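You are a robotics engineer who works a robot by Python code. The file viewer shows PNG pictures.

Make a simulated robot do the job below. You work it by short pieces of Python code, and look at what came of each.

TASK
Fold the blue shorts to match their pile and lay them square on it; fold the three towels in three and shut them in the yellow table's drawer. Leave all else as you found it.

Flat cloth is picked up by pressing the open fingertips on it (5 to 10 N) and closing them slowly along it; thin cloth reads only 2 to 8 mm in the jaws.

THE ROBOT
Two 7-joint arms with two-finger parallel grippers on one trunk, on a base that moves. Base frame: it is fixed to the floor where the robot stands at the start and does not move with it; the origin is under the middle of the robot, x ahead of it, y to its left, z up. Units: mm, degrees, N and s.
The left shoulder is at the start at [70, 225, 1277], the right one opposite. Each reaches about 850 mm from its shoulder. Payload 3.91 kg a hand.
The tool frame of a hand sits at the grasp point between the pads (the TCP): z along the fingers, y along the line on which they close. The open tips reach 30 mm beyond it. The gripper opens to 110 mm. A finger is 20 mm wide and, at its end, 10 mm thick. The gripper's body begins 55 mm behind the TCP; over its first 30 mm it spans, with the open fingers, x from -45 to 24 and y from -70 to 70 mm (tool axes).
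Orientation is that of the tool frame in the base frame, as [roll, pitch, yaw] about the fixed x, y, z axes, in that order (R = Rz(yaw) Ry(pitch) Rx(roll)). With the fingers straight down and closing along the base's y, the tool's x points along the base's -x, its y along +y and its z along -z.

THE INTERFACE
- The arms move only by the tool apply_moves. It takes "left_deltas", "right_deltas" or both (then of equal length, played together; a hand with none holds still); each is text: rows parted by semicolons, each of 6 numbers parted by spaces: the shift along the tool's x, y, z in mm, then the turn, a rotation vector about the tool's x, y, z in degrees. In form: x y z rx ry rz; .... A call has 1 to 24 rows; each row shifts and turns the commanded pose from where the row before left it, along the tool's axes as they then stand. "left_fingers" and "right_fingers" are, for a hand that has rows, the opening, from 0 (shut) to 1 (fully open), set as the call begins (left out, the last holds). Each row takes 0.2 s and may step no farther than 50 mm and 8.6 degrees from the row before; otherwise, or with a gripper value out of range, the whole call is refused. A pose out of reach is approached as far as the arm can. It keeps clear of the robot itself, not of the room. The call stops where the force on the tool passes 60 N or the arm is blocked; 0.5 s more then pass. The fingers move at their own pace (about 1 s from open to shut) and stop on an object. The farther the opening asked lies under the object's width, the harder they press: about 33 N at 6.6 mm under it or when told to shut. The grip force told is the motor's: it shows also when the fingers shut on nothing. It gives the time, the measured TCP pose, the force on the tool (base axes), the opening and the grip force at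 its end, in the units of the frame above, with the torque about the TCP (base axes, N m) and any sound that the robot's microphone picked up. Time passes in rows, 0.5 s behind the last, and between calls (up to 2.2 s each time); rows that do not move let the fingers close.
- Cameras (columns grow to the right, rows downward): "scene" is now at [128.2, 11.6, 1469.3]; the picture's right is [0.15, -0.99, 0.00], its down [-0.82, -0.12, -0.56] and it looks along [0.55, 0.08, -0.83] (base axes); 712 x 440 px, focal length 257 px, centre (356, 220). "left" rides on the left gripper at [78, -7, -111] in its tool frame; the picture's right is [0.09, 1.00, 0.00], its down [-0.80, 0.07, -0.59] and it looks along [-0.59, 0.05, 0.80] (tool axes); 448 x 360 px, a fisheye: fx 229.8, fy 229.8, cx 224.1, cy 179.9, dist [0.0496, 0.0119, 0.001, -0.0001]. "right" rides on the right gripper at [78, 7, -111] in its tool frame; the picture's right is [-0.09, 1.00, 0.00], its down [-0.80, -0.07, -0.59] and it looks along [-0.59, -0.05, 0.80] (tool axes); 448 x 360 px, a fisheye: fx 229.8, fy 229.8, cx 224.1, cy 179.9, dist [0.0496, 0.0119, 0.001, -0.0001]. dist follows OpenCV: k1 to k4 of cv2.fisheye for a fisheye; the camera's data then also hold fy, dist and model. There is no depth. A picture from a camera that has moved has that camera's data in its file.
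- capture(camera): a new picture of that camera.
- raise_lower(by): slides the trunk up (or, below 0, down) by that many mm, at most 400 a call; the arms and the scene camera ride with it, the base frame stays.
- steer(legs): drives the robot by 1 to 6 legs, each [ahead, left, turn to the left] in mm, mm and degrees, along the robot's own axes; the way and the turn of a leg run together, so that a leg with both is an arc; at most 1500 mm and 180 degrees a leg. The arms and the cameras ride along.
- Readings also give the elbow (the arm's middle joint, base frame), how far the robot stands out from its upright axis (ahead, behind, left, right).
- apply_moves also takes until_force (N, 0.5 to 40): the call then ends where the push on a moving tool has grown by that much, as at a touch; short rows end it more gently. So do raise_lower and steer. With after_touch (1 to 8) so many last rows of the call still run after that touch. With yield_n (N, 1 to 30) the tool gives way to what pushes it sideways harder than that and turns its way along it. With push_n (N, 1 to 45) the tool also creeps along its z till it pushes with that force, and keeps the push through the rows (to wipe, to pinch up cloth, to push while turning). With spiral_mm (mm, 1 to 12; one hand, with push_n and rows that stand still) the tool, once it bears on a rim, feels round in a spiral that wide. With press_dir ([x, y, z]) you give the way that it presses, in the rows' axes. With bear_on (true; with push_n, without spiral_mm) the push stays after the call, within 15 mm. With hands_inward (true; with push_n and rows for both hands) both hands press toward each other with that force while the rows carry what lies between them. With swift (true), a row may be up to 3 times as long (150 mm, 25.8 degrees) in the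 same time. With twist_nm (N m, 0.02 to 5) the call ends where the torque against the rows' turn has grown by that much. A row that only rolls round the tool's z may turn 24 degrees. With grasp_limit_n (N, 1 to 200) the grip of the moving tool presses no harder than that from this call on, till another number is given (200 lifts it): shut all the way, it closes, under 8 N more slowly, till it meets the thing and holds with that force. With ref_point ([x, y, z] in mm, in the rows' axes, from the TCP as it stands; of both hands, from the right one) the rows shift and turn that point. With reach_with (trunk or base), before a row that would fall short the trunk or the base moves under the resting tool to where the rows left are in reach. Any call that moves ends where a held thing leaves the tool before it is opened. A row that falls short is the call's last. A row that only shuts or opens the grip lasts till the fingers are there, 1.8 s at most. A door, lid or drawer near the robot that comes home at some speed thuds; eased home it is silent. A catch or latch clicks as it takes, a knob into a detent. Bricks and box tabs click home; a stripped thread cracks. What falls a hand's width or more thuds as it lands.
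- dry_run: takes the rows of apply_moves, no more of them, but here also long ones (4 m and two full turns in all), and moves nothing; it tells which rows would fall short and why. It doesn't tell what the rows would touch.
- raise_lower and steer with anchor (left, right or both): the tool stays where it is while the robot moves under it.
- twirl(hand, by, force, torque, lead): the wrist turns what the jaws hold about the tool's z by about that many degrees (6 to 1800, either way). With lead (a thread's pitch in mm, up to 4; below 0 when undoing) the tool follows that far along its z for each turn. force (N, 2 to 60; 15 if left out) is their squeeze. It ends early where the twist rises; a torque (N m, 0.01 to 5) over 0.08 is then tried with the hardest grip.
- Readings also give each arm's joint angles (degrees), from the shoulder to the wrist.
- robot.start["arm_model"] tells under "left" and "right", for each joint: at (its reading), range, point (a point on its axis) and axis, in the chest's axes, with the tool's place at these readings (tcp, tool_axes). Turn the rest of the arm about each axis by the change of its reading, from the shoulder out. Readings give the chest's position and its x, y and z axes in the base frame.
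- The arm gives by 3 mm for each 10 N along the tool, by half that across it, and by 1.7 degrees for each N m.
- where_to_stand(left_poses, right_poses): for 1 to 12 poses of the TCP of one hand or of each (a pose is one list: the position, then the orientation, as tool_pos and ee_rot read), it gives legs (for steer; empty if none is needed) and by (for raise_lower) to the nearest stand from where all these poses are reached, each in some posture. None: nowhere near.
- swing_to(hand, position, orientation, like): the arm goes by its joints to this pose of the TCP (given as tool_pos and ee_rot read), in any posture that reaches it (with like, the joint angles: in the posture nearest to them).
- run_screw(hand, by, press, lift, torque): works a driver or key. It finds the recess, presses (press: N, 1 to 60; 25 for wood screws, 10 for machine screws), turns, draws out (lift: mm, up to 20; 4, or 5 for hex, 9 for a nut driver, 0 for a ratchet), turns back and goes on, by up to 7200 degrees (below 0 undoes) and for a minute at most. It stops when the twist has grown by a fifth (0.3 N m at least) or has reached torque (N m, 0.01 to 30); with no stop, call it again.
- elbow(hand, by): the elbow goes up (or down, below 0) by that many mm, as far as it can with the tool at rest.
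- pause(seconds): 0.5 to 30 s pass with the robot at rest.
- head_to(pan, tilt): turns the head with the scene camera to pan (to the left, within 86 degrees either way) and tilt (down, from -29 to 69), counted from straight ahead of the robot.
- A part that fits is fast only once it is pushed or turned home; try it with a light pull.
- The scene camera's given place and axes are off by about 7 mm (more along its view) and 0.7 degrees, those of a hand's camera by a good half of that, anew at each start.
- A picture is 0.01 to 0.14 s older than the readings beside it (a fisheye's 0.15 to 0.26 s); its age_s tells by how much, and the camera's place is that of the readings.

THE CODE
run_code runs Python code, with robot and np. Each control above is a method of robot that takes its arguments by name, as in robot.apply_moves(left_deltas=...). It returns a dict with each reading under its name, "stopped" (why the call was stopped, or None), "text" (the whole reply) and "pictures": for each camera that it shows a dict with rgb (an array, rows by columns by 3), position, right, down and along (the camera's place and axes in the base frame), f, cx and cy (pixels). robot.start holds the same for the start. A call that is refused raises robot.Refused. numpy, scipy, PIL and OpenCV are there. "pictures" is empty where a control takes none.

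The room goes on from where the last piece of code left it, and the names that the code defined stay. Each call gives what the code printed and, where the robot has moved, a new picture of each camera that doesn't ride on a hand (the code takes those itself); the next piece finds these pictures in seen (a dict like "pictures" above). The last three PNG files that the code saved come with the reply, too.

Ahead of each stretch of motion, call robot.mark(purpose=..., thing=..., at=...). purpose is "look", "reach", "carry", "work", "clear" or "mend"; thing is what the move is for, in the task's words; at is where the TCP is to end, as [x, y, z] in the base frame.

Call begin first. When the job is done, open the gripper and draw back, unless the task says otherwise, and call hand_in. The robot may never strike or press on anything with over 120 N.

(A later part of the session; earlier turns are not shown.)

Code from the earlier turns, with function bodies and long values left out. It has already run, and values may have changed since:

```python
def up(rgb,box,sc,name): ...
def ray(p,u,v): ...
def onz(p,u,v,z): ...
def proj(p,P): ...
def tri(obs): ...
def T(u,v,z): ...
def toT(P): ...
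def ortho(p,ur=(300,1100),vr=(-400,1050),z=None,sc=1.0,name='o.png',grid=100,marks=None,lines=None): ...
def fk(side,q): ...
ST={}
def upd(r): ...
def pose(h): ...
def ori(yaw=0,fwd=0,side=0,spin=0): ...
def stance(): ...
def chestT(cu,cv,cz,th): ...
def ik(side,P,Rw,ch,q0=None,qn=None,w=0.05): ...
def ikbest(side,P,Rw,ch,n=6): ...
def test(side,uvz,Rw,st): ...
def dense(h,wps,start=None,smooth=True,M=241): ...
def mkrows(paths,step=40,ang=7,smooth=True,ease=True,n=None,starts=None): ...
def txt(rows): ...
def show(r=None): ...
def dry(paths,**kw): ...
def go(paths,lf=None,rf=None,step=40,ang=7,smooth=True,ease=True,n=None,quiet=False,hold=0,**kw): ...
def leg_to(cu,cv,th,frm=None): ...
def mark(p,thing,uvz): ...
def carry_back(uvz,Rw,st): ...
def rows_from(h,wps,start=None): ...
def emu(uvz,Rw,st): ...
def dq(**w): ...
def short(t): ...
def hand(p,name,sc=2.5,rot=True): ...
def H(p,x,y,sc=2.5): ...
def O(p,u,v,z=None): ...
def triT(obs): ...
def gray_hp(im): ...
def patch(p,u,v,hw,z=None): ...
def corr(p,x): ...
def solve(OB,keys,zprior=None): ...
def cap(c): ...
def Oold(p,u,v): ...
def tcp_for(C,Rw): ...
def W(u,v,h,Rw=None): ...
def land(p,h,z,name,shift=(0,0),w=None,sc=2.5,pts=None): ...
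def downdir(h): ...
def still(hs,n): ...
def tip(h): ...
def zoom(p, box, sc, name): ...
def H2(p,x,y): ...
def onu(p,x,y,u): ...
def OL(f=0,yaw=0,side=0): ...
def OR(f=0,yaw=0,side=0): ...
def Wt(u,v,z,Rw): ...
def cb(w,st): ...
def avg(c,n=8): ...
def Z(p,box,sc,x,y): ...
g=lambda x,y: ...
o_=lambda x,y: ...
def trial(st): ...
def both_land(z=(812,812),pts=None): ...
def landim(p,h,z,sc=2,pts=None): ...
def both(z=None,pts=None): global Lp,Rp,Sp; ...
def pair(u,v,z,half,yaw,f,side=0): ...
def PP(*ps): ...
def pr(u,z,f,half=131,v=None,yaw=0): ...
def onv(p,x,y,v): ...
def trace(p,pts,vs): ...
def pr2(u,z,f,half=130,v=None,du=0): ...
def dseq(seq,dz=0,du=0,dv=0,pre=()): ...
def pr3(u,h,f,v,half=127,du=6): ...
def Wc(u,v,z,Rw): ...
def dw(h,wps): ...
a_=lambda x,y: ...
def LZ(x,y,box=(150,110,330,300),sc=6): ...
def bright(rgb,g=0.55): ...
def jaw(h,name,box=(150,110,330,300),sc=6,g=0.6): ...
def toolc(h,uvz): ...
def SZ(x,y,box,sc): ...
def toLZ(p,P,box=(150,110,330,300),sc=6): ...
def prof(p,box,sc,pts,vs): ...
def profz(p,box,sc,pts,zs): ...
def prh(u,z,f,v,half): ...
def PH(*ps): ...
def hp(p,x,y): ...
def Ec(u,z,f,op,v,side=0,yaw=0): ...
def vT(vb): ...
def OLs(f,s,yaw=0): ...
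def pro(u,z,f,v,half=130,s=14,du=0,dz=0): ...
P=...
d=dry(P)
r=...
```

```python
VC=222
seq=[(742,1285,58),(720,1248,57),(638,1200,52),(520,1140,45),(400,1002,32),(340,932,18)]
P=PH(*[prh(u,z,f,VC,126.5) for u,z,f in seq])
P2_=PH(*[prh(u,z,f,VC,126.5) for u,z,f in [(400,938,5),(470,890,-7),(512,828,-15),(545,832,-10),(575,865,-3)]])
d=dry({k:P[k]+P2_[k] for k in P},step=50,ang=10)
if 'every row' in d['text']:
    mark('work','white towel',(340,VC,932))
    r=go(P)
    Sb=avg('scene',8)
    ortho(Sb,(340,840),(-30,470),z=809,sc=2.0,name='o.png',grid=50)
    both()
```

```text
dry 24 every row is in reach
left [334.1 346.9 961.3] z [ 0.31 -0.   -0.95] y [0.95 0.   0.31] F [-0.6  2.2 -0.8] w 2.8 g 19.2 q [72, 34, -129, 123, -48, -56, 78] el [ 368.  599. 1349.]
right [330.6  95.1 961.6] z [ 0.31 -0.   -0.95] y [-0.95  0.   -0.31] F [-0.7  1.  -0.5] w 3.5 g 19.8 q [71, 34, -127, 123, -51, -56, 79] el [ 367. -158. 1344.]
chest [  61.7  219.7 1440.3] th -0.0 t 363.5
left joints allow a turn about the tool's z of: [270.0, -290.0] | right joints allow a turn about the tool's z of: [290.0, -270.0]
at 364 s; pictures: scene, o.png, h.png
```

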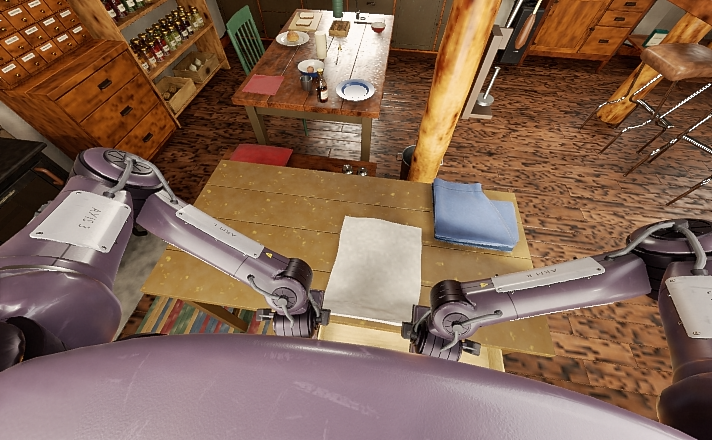

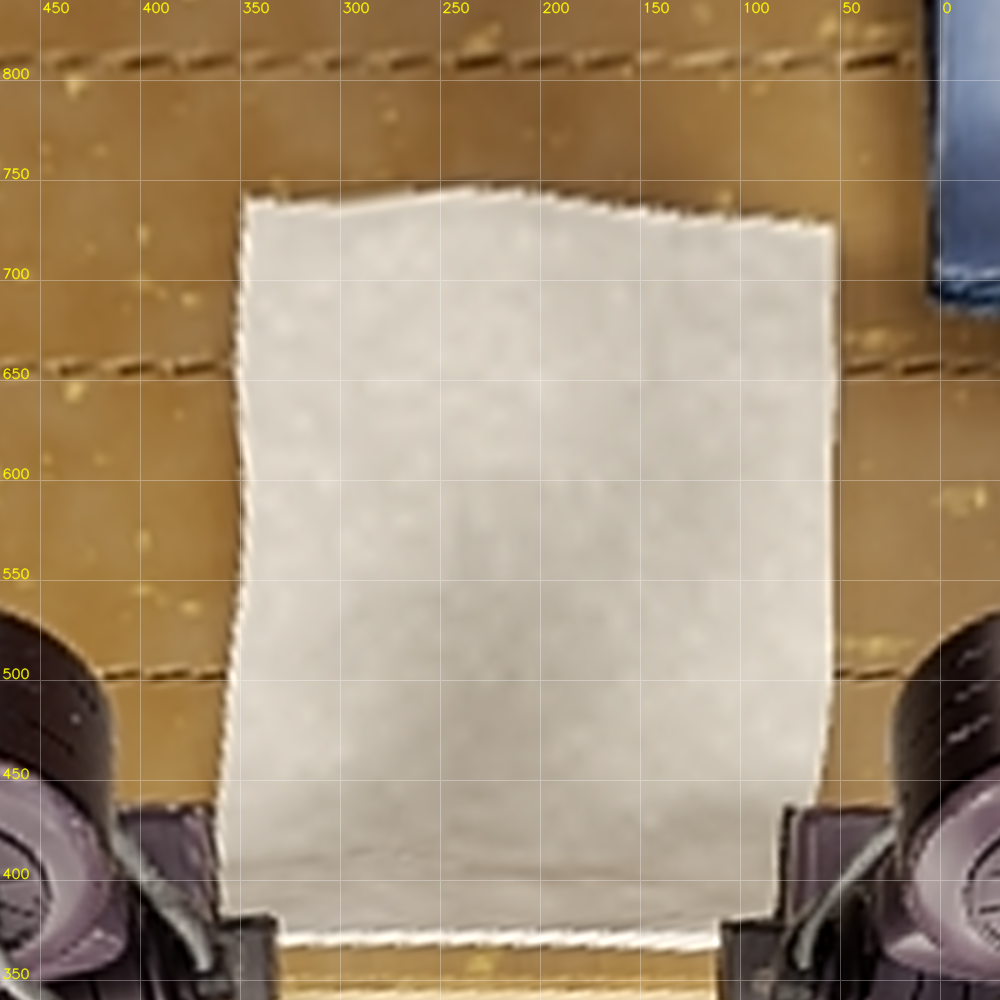

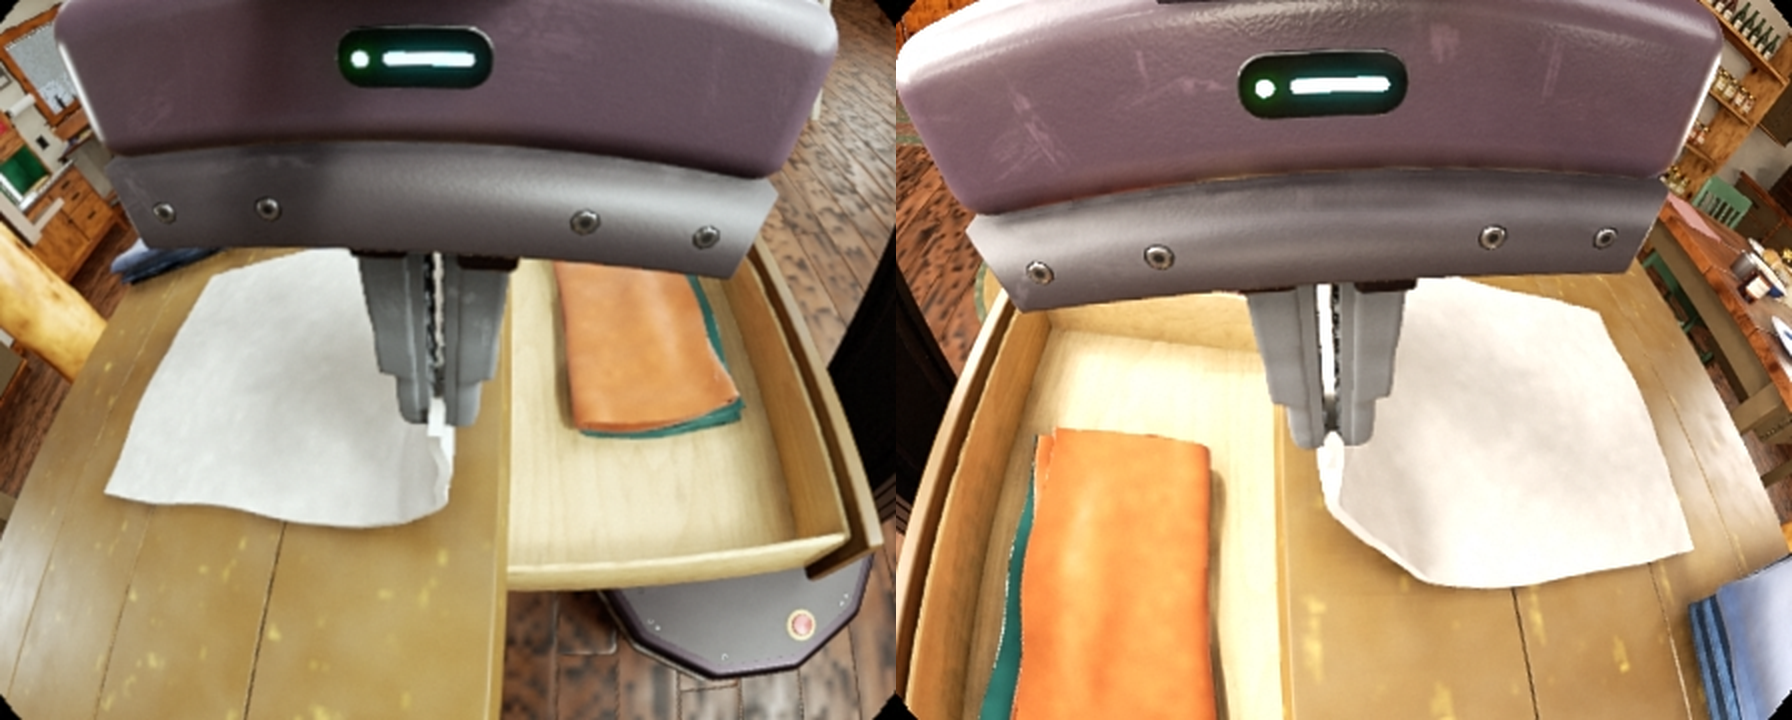

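```python
P=PH(prh(312,902,15,211,126.5),prh(287,880,14,205,126.5))
d=dry(P,n=3)
if 'every row' in d['text']:
    r=go(P,n=3)
    Sb=avg('scene',8)
    ortho(Sb,(340,840),(-30,470),z=809,sc=2.0,name='o.png',grid=50)
    La=jaw('left','l1.png',box=(130,150,290,290),sc=5,g=1.2)
    Ra=jaw('right','r1.png',box=(150,160,310,300),sc=5,g=2.0)
```

```text
dry 3 every row is in reach
left [279.1 330.6 909.2] z [ 0.24  0.   -0.97] y [ 0.97 -0.01  0.24] F [ 1.3  0.1 -0.4] w 2.8 g 19.1 q [61, 29, -130, 116, -42, -58, 74] el [ 356.  578. 1299.]
right [279.4  78.9 908.8] z [ 0.25  0.   -0.97] y [-0.97 -0.   -0.25] F [ 0.1 -0.   0.3] w 3.5 g 19.9 q [60, 39, -131, 118, -30, -59, 58] el [ 332. -181. 1309.]
chest [  60.8  219.1 1440.7] th -0.0 t 364.7
left joints allow a turn about the tool's z of: [270.0, -290.0] | right joints allow a turn about the tool's z of: [280.0, -250.0]
at 365 s; pictures: scene, o.png, l1.png, r1.png
```

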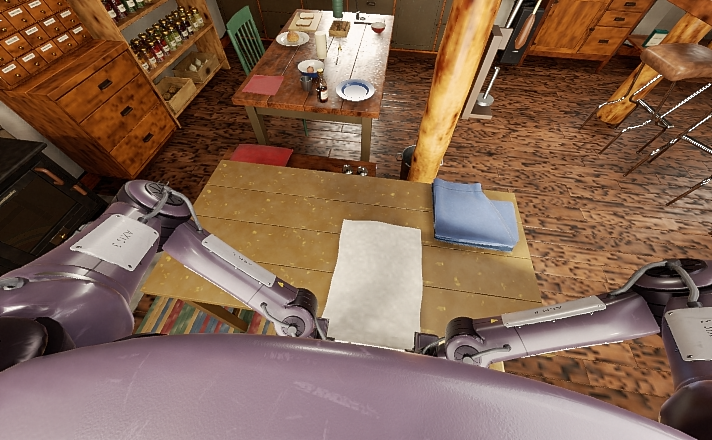

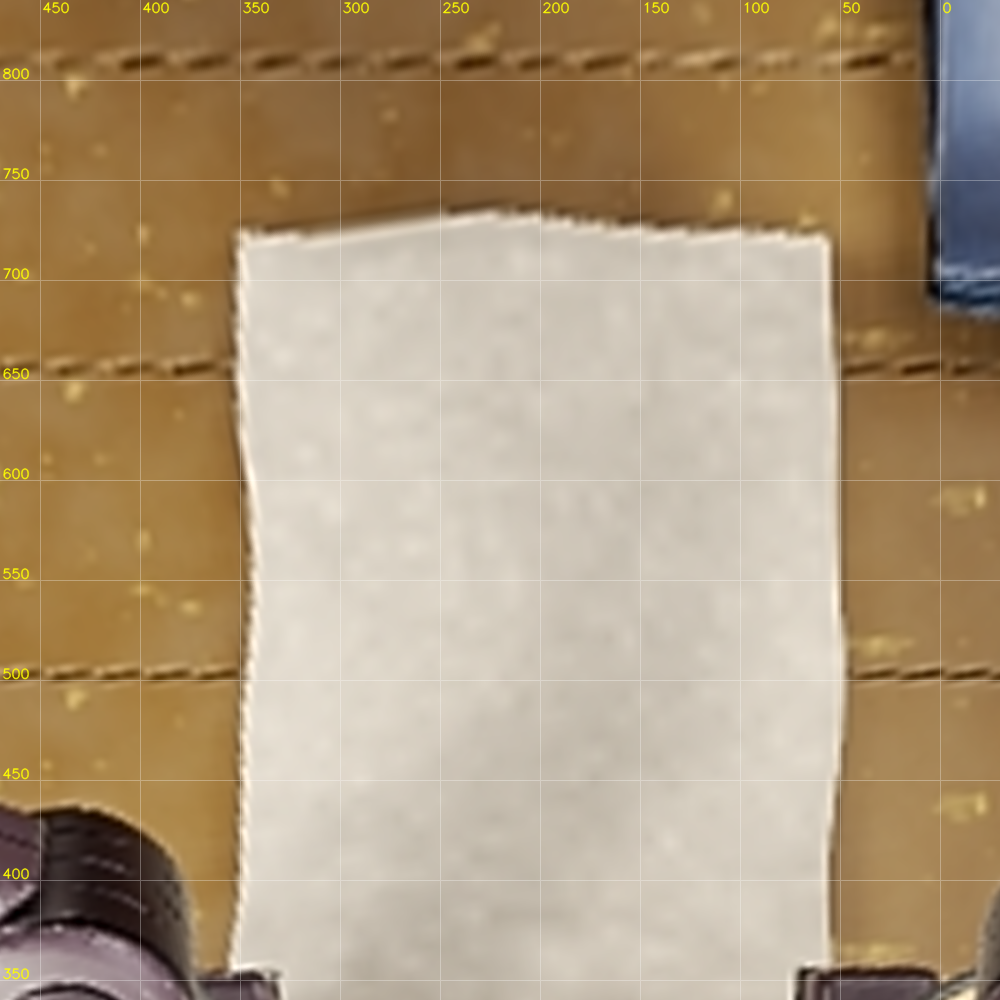

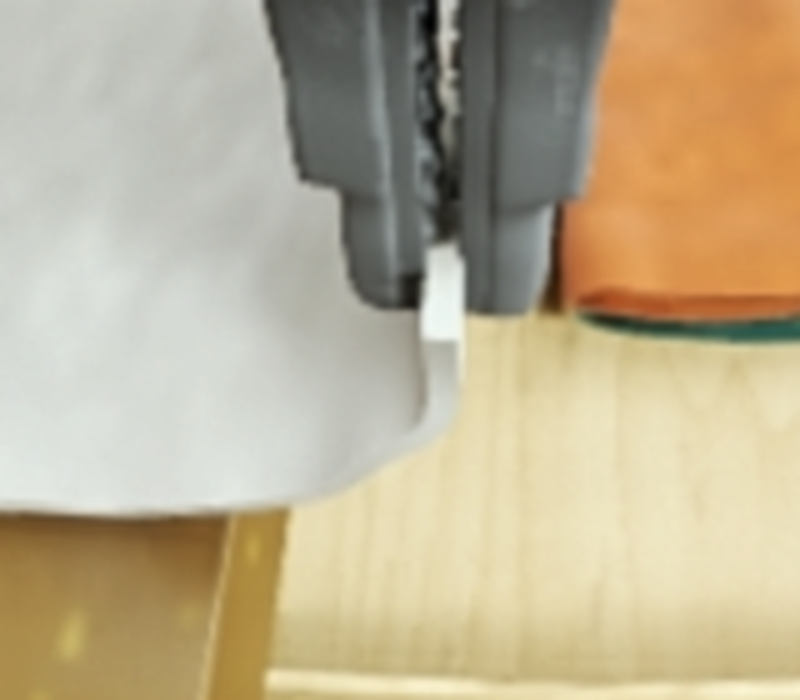

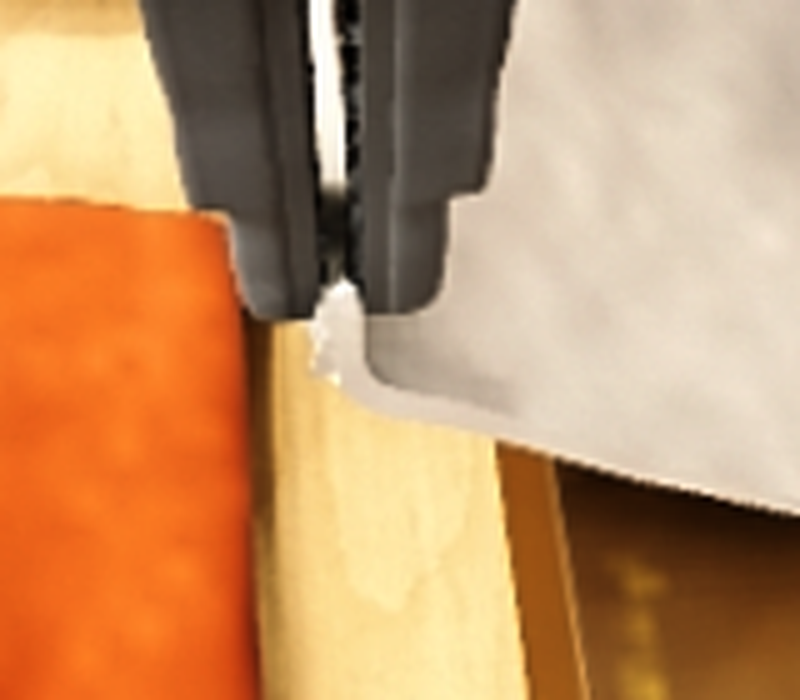

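```python
seq=[(335,926,8,202),(410,934,2,200),(476,890,-7,199),(519,828,-15,198)]
P=PH(*[prh(u,z,f,v,126.5) for u,z,f,v in seq])
d=dry(P,step=30)
if 'every row' in d['text']:
    mark('work','white towel',(519,198,828))
    r=go(P,step=30)
    Sb=avg('scene',8)
    ortho(Sb,(340,840),(-30,470),z=812,sc=2.0,name='o.png',grid=50)
    La=jaw('left','l1.png',box=(150,160,370,290),sc=5,g=1.3)
    Ra=jaw('right','r1.png',box=(70,170,290,300),sc=5,g=2.0)
```

```text
dry 12 every row is in reach
left [527.2 326.3 857.4] z [-0.25  0.   -0.97] y [ 0.97  0.   -0.25] F [ 0.6 -2.4  0.2] w 2.8 g 19.6 q [62, 2, -117, 35, -63, 13, 40] el [ 389.  437. 1292.]
right [527.2  70.8 857.3] z [-0.26  0.   -0.97] y [-0.97  0.    0.26] F [-0.8  2.   0.8] w 3.5 g 19.7 q [62, 9, -113, 39, -64, 10, 35] el [ 388.  -32. 1292.]
chest [  63.7  219.4 1438.9] th -0.0 t 368.7
left joints allow a turn about the tool's z of: [230.0, -260.0] | right joints allow a turn about the tool's z of: [280.0, -230.0]
at 369 s; pictures: scene, o.png, l1.png, r1.png
```

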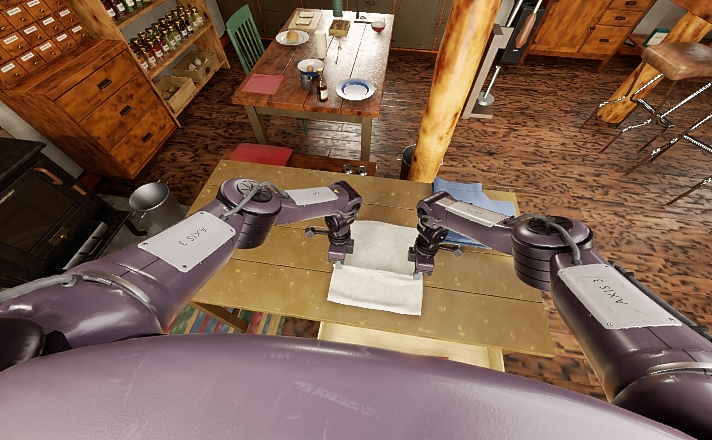

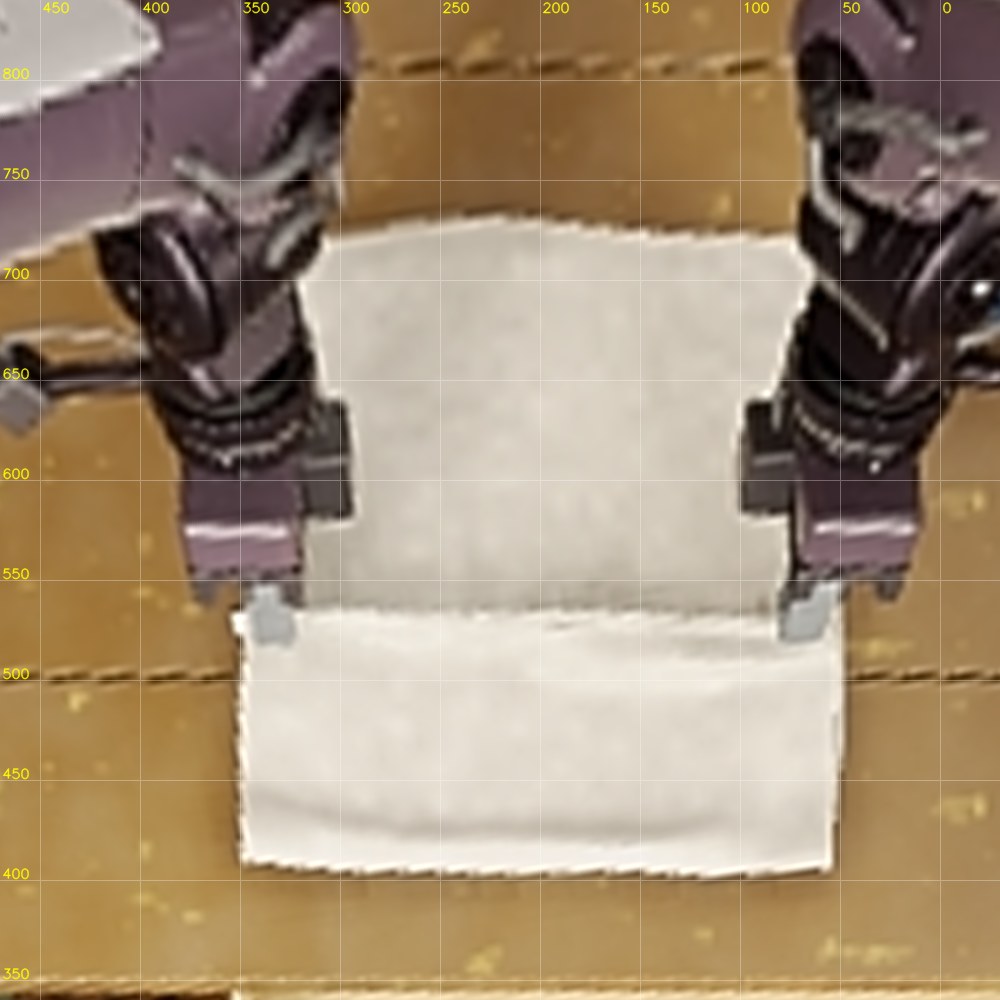

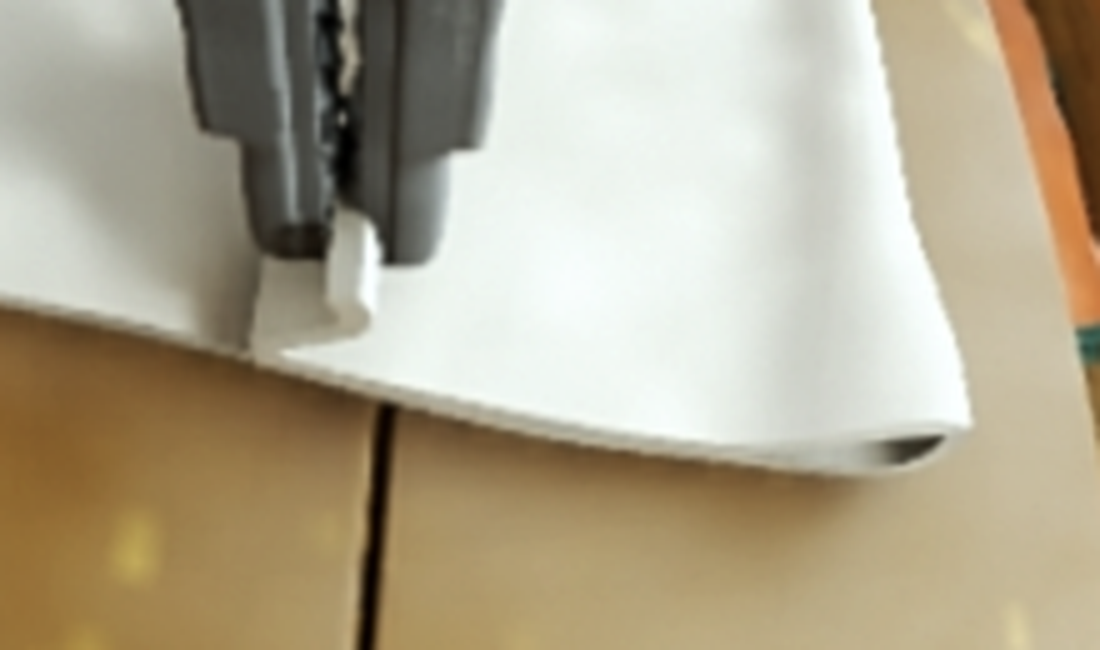

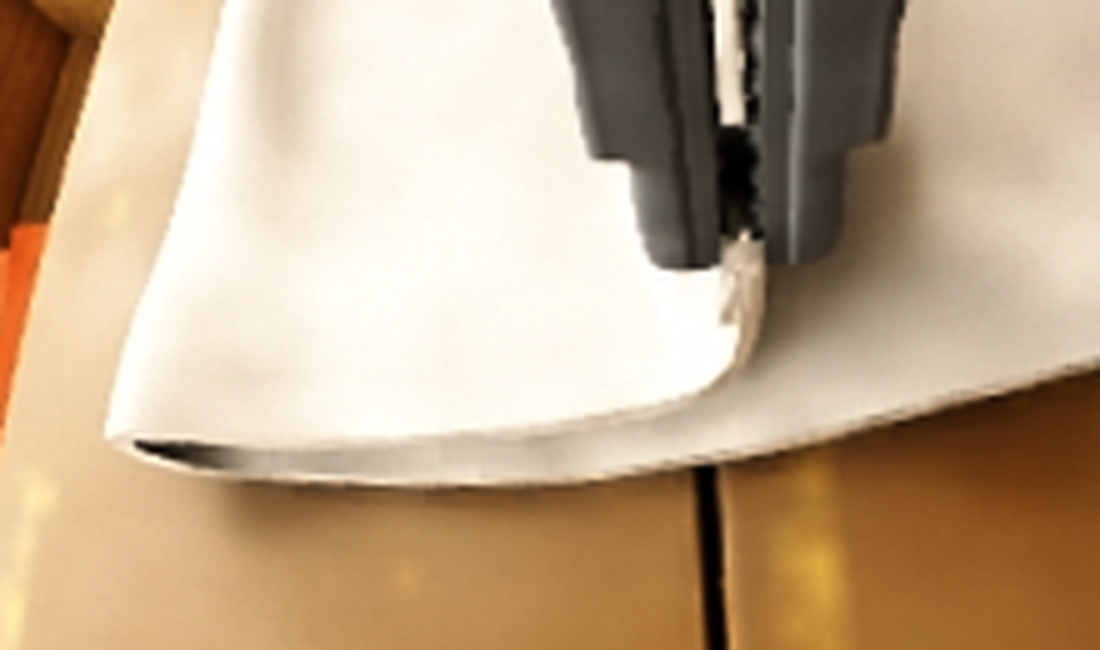

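```python
P=PH(prh(534,828,-13,198,126.5),prh(562,830,-9,198,126.5),prh(592,862,-3,199,126.5))
d=dry(P)
if 'every row' in d['text']:
    mark('reach','white towel',(708,203,806))
    r=go(P,lf=36/110,rf=36/110,n=6,quiet=True)
    Sb=avg('scene',8)
    ortho(Sb,(340,840),(-30,470),z=812,sc=2.0,name='o.png',grid=50)
    La=jaw('left','l1.png',box=(50,120,420,300),sc=4,g=1.3)
    Ra=jaw('right','r1.png',box=(30,130,400,310),sc=4,g=2.0)
    show(r)
```

```text
dry 4 every row is in reach
left [592.7 325.2 892.1] z [-0.06 -0.01 -1.  ] y [ 1.    0.   -0.06] F [ 0.7  0.3 -2. ] w 35.9 g 0.1 q [67, 6, -114, 42, -58, 5, 41] el [ 401.  458. 1317.]
right [593.   71.8 892.3] z [-0.05  0.   -1.  ] y [-1.    0.    0.05] F [-0.8 -0.2  0. ] w 36.3 g 0.0 q [68, 12, -113, 46, -57, 4, 39] el [ 400.  -52. 1322.]
chest [  64.3  219.3 1439.7] th -0.0 t 371.1
left joints allow a turn about the tool's z of: [240.0, -260.0] | right joints allow a turn about the tool's z of: [280.0, -230.0]
at 371 s; pictures: scene, o.png, l1.png, r1.png
```

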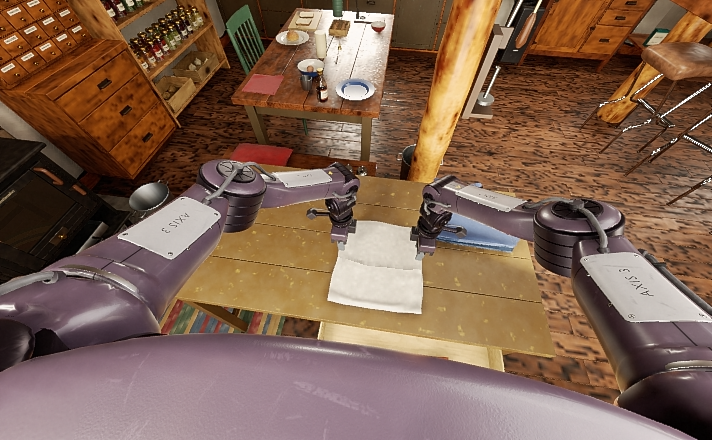

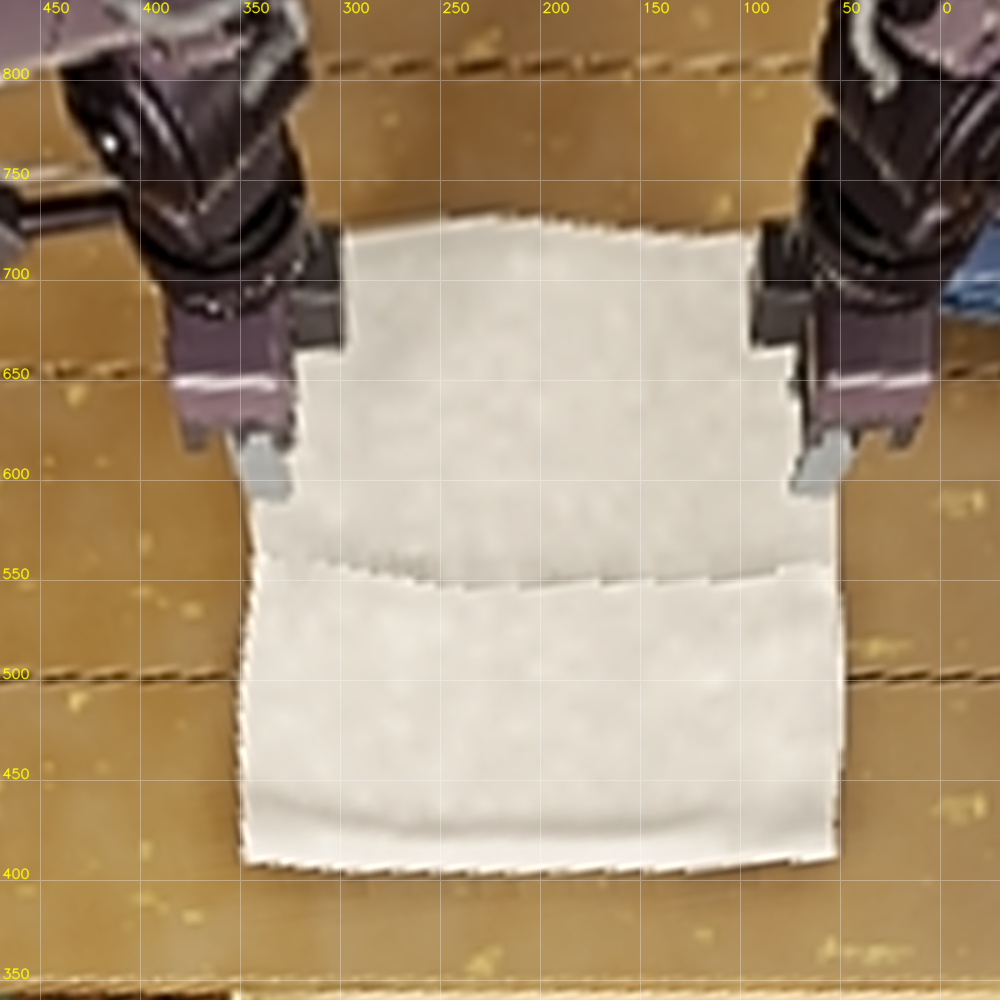

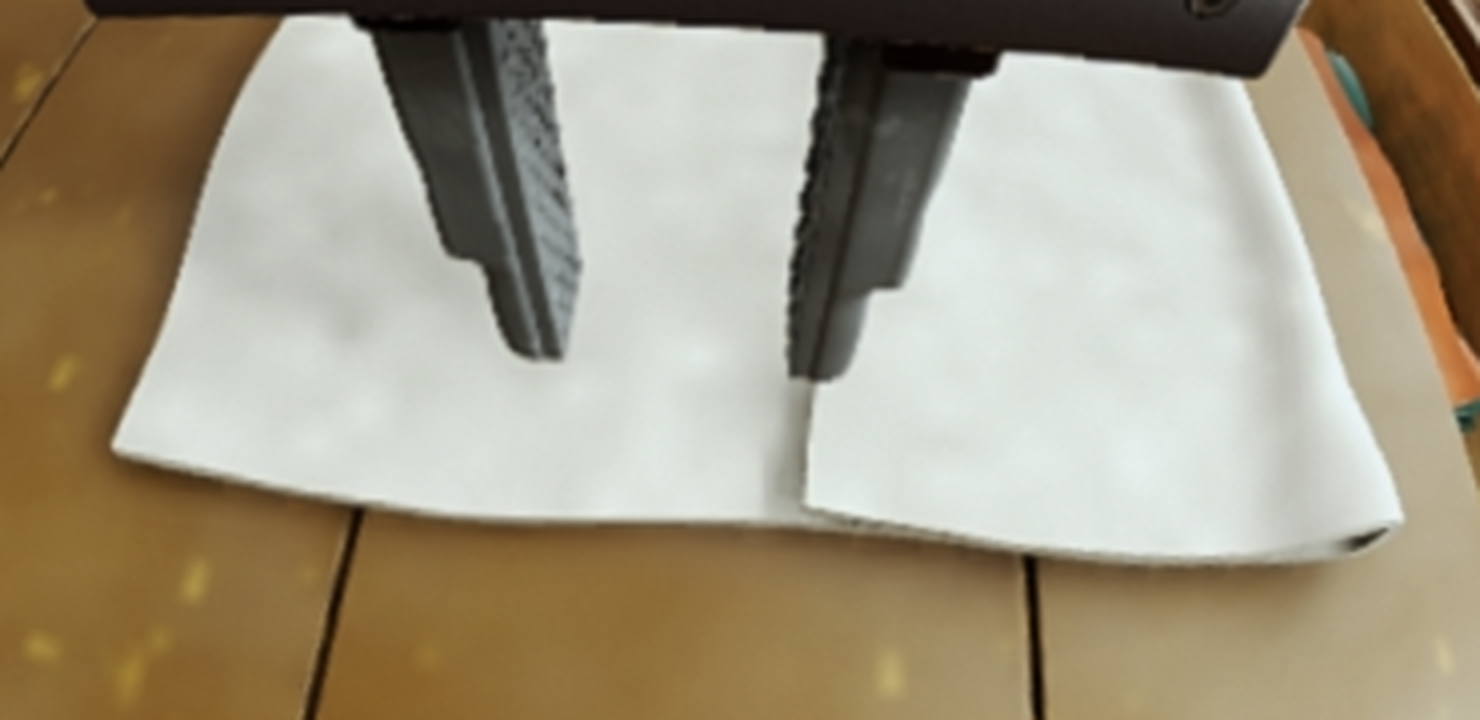

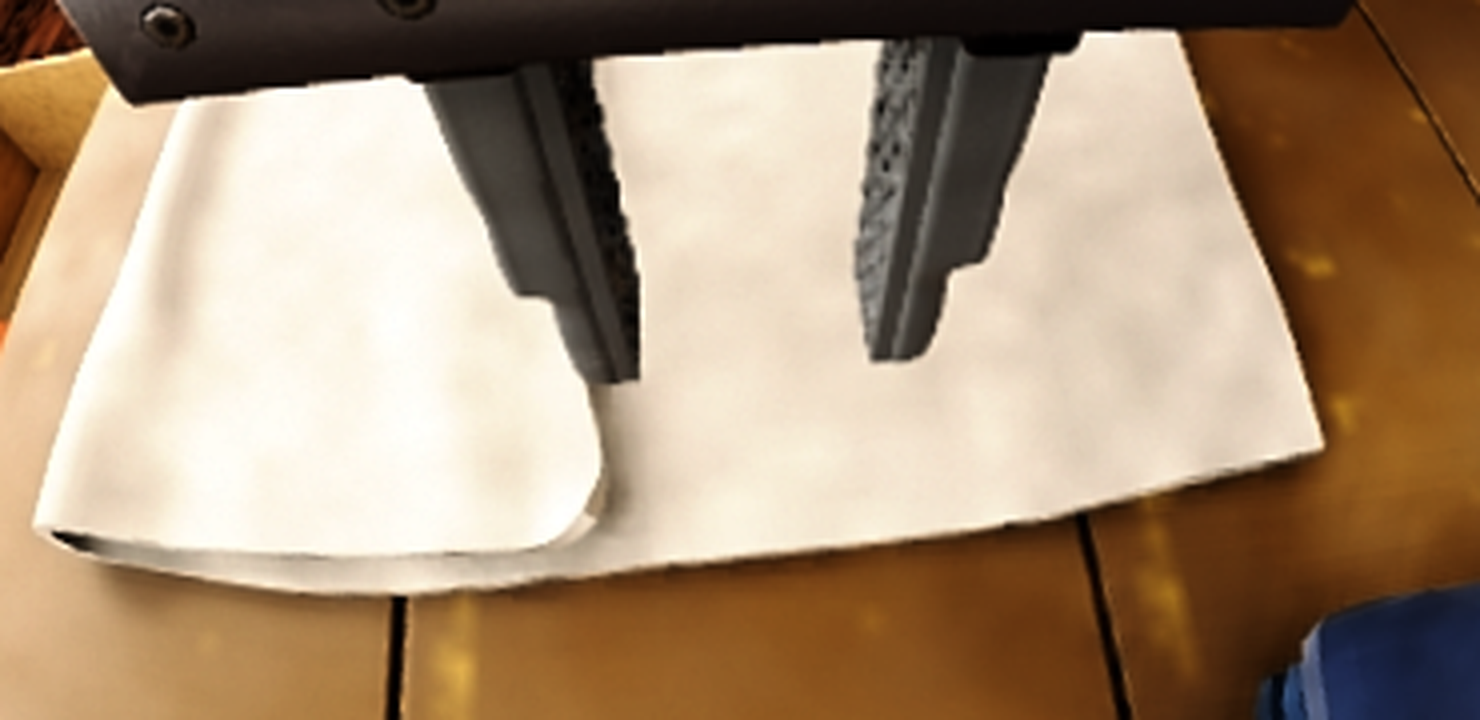

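```python
profz(La,(50,120,420,300),4,dict(c=(112,445),e1=(160,335),nose=(1403,520)),(809,813))
profz(Ra,(30,130,400,310),4,dict(c=(1323,445),e1=(1285,315),nose=(33,525)),(809,813))
r=robot.raise_lower(by=-185,anchor='both'); upd(r); show(r)
```

```text
c          [(727, 344), (724, 346)]
e1         [(726, 312), (723, 314)]
nose       [(392, 333), (396, 335)]
c          [(720, 53), (718, 52)]
e1         [(724, 89), (721, 87)]
nose       [(388, 59), (392, 58)]
left [592.2 326.1 893.3] z [-0.06 -0.01 -1.  ] y [ 1.    0.   -0.06] F [1.3 1.1 1.5] w 35.9 g 0.1 q [88, 20, -105, 73, -75, 5, 54] el [ 415.  531. 1239.]
right [592.7  71.  893. ] z [-0.05 -0.   -1.  ] y [-1.    0.    0.05] F [-0.8  0.2  0.4] w 36.3 g 0.0 q [87, 26, -104, 76, -76, 3, 50] el [ 403. -122. 1236.]
chest [  63.4  219.4 1254.9] th -0.0 t 374.5
at 374 s; pictures: scene
```

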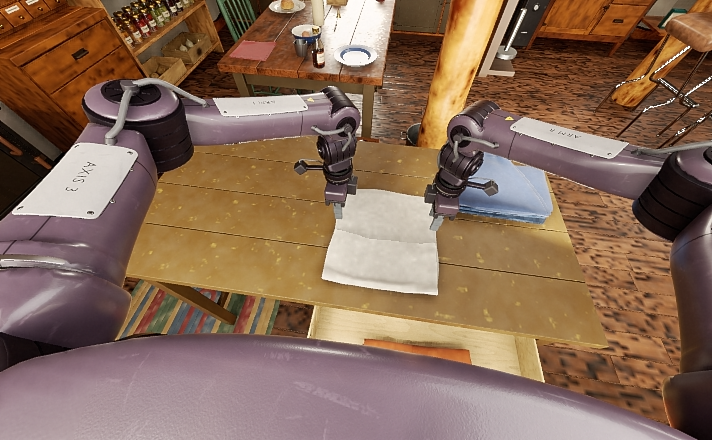

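```python
for f,sd in ((0,0),(0,-3),(1,-3),(1.5,-4)):
    P={'left':[Wt(660,326,860,OL(f)),Wt(707,326,832,OL(f,0,sd)),Wt(711,326,804,OL(f,0,sd))],'right':[Wt(660,73,860,OR(f)),Wt(705,74,832,OR(f)),Wt(708,74,804,OR(f))]}
    Pt={k:v+[Wt(*(toT(v[-1][0])[:2] if False else ((711,326) if k=='left' else (708,74))),800,OL(f,0,sd) if k=='left' else OR(f))] for k,v in P.items()}
    print(f,sd,end=' '); d=dry(Pt,step=30)
    if 'every row' in d['text']:
        r=go(P,step=30,quiet=True)
        r=robot.apply_moves(**still(['left','right'],4),push_n=6); upd(r); show(r)
        La=jaw('left','l1.png',box=(110,150,320,290),sc=4,g=1.3)
        Ra=jaw('right','r1.png',box=(130,150,340,290),sc=4,g=1.8)
        break
```

```text
0 0 dry 7 left hand would fall short: row 6, 7 (row 6: joint 3 at its end (1 is at the shoulder); short by 5.0 mm and 0.0 degrees; another posture of the arm reaches the last pose; with reach_with the robot looks for a place from which the rows are in reach)
0 -3 dry 7 every row is in reach
left [712.1 326.1 833.7] z [-0.   -0.05 -1.  ] y [ 1. -0. -0.] F [1.  0.6 5. ] w 35.6 g 0.0 q [81, -8, -146, 21, -49, 46, 52] el [ 416.  391. 1191.]
right [710.6  75.8 833. ] z [-0.01 -0.   -1.  ] y [-1.   -0.    0.01] F [-0.4  1.2  5.3] w 36.3 g 0.0 q [79, -7, -144, 16, -56, 44, 43] el [ 415.   44. 1181.]
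chest [  62.7  219.7 1254.9] th -0.0 t 377.2
left joints allow a turn about the tool's z of: [220.0, -120.0] | right joints allow a turn about the tool's z of: [130.0, -220.0]
at 377 s; pictures: scene, l1.png, r1.png
```

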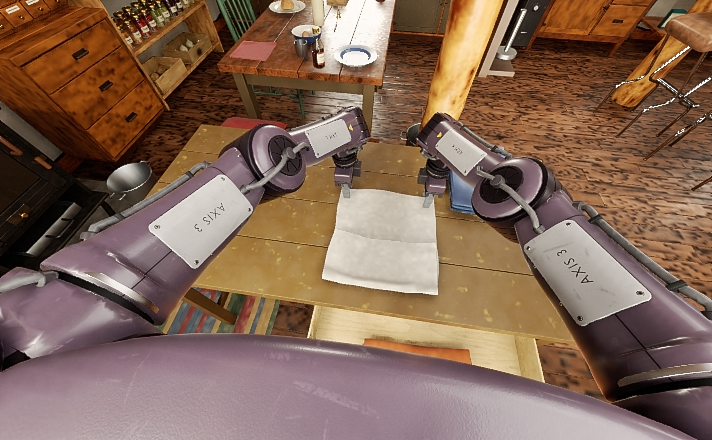

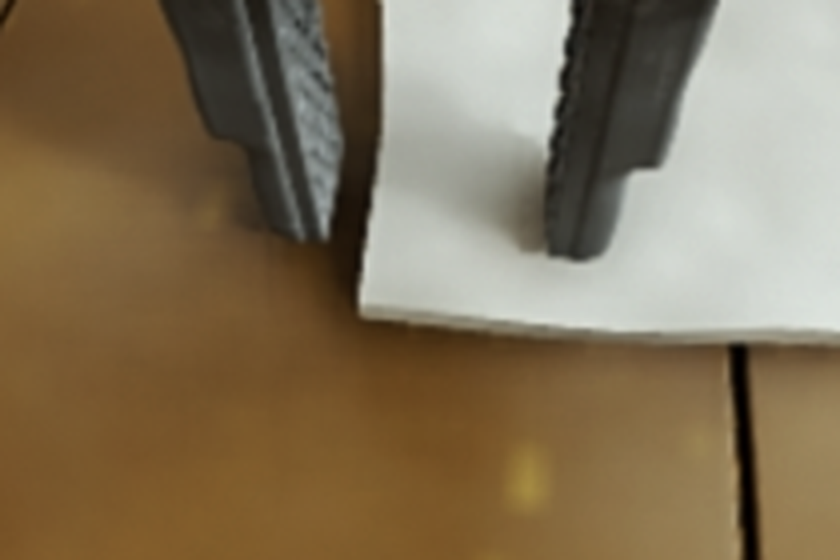

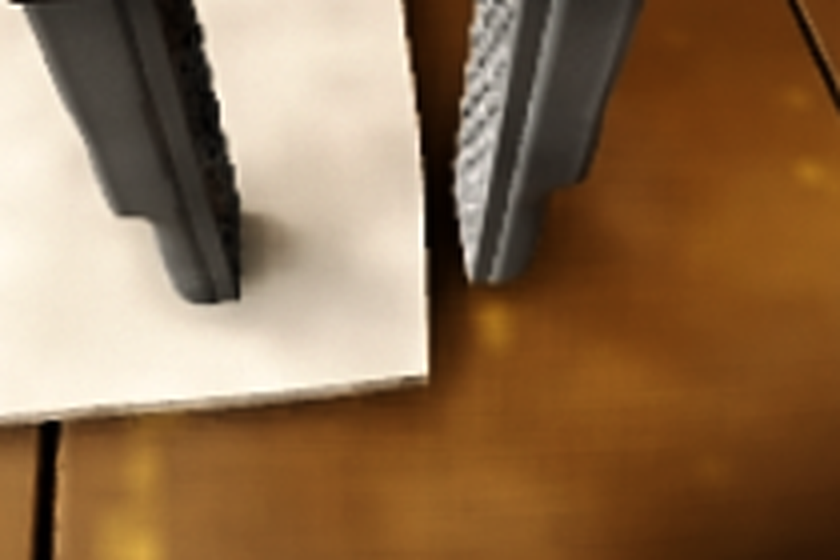

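```python
r=robot.apply_moves(**still(['left','right'],3),left_fingers=0,right_fingers=0,push_n=6,grasp_limit_n=20); upd(r); show(r)
La=jaw('left','l1.png',box=(110,130,320,290),sc=4,g=1.3)
Ra=jaw('right','r1.png',box=(130,130,340,290),sc=4,g=1.8)
Sb=avg('scene',8)
ortho(Sb,(340,840),(-30,470),z=815,sc=2.0,name='o.png',grid=50)
```

```text
left [711.6 325.7 834.2] z [ 0.   -0.05 -1.  ] y [ 1. -0.  0.] F [-1.7  1.2  6.5] w 9.9 g 17.9 q [81, -8, -145, 21, -49, 45, 52] el [ 416.  392. 1192.]
right [709.7  75.9 833.4] z [-0.    0.01 -1.  ] y [-1.  0.  0.] F [-0.1  0.8  5.5] w 4.4 g 20.1 q [79, -7, -142, 16, -57, 42, 42] el [ 414.   42. 1182.]
chest [  61.7  219.4 1255. ] th -0.0 t 379.9
left joints allow a turn about the tool's z of: [220.0, -120.0] | right joints allow a turn about the tool's z of: [130.0, -220.0]
at 380 s; pictures: scene, l1.png, r1.png, o.png
```

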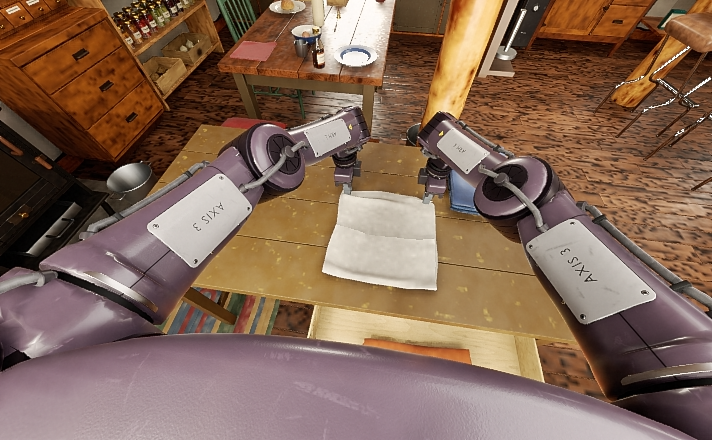

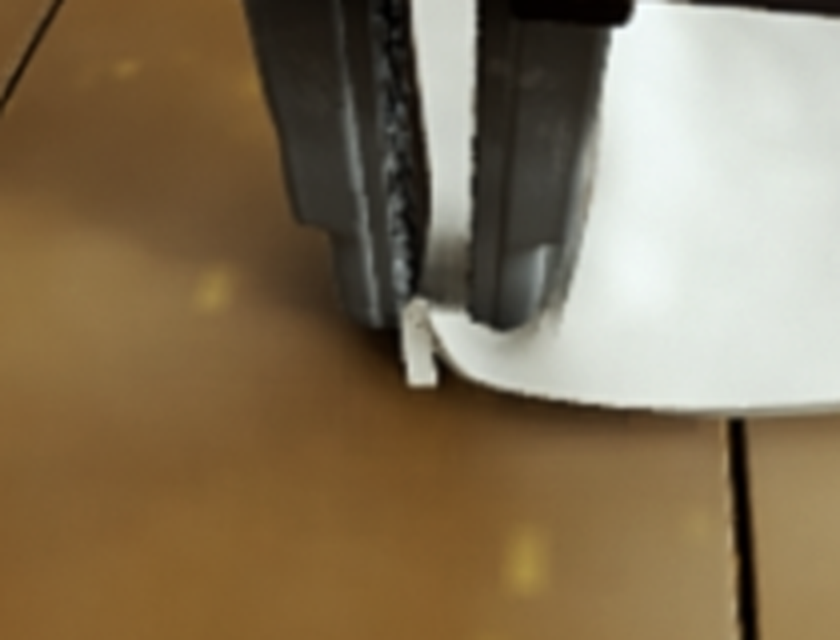

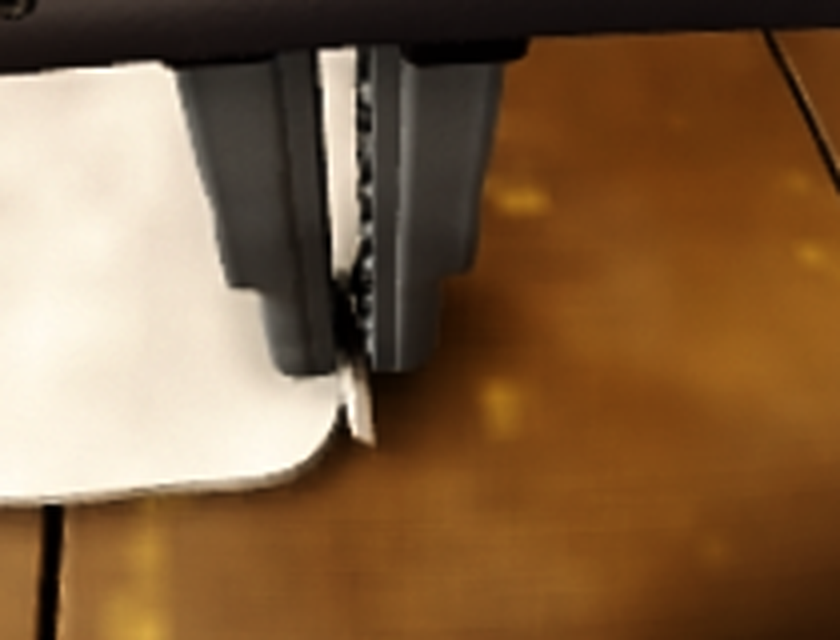

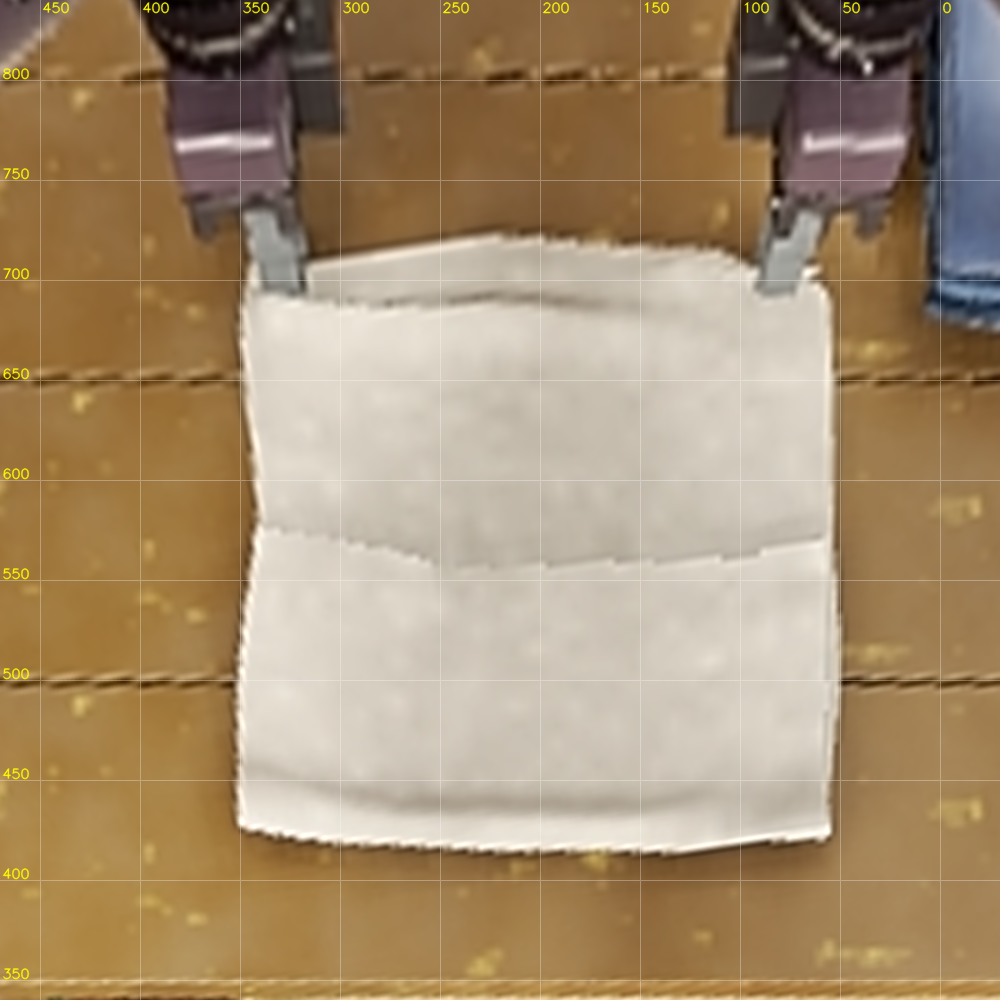

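```python
Lw=[(706,822,3,325),(681,865,7,326),(637,900,13,327),(588,914,20,328),(534,894,28,329),(494,858,35,329),(472,831,40,329)]
Rw=[(704,822,3,76),(680,863,7,76),(636,899,13,76),(587,913,20,77),(533,893,28,77),(492,857,35,77),(470,831,40,77)]
P={'left':[Wt(u,v,z,OL(f,0,-2 if i<2 else 0)) for i,(u,z,f,v) in enumerate(Lw)],'right':[Wt(u,v,z,OR(f)) for u,z,f,v in Rw]}
d=dry(P,step=28)
if 'every row' in d['text']:
    mark('work','white towel',(471,203,831))
    r=go({k:v[:2] for k,v in P.items()},step=26)
    La=jaw('left','l1.png',box=(110,130,380,310),sc=4,g=1.3)
    if ST['left_grip_width']>1.5 and ST['right_grip_width']>1.5:
        r=go({k:v[2:] for k,v in P.items()},step=28)
        Sb=avg('scene',8)
        ortho(Sb,(340,740),(-30,470),z=818,sc=2.0,name='o.png',grid=50)
        La=jaw('left','l1.png',box=(100,160,300,290),sc=6,g=1.3)
        Ra=jaw('right','r1.png',box=(140,170,340,300),sc=6,g=2.0)
```

```text
dry 14 every row is in reach
left [676.1 327.9 892. ] z [ 0.12 -0.03 -0.99] y [0.99 0.   0.12] F [ 0.2 -0.1 -0.1] w 3.5 g 20.0 q [90, 15, -112, 60, -64, 6, 48] el [ 422.  504. 1246.]
right [675.2  75.7 890.7] z [ 0.12 -0.   -0.99] y [-0.99  0.   -0.12] F [-0.7 -0.3 -0.7] w 4.1 g 19.2 q [90, 18, -113, 62, -65, 6, 46] el [ 418.  -82. 1249.]
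chest [  63.9  219.4 1254.2] th -0.0 t 382.2
left joints allow a turn about the tool's z of: [240.0, -140.0] | right joints allow a turn about the tool's z of: [140.0, -240.0]
left [452.5 329.  854.1] z [ 0.64  0.   -0.77] y [0.77 0.   0.64] F [ 1.3 -0.1 -1.6] w 3.5 g 20.5 q [83, 30, -125, 122, -55, -65, 85] el [ 392.  580. 1211.]
right [450.1  76.  853.9] z [ 0.64  0.   -0.76] y [-0.76 -0.   -0.64] F [ 0.4 -0.7 -0.1] w 2.3 g 18.9 q [87, 40, -134, 126, -33, -66, 64] el [ 365. -186. 1230.]
chest [  61.6  219.3 1255.3] th -0.0 t 385.0
left joints allow a turn about the tool's z of: [290.0, -290.0] | right joints allow a turn about the tool's z of: [280.0, -260.0]
at 385 s; pictures: scene, o.png, l1.png, r1.png
```

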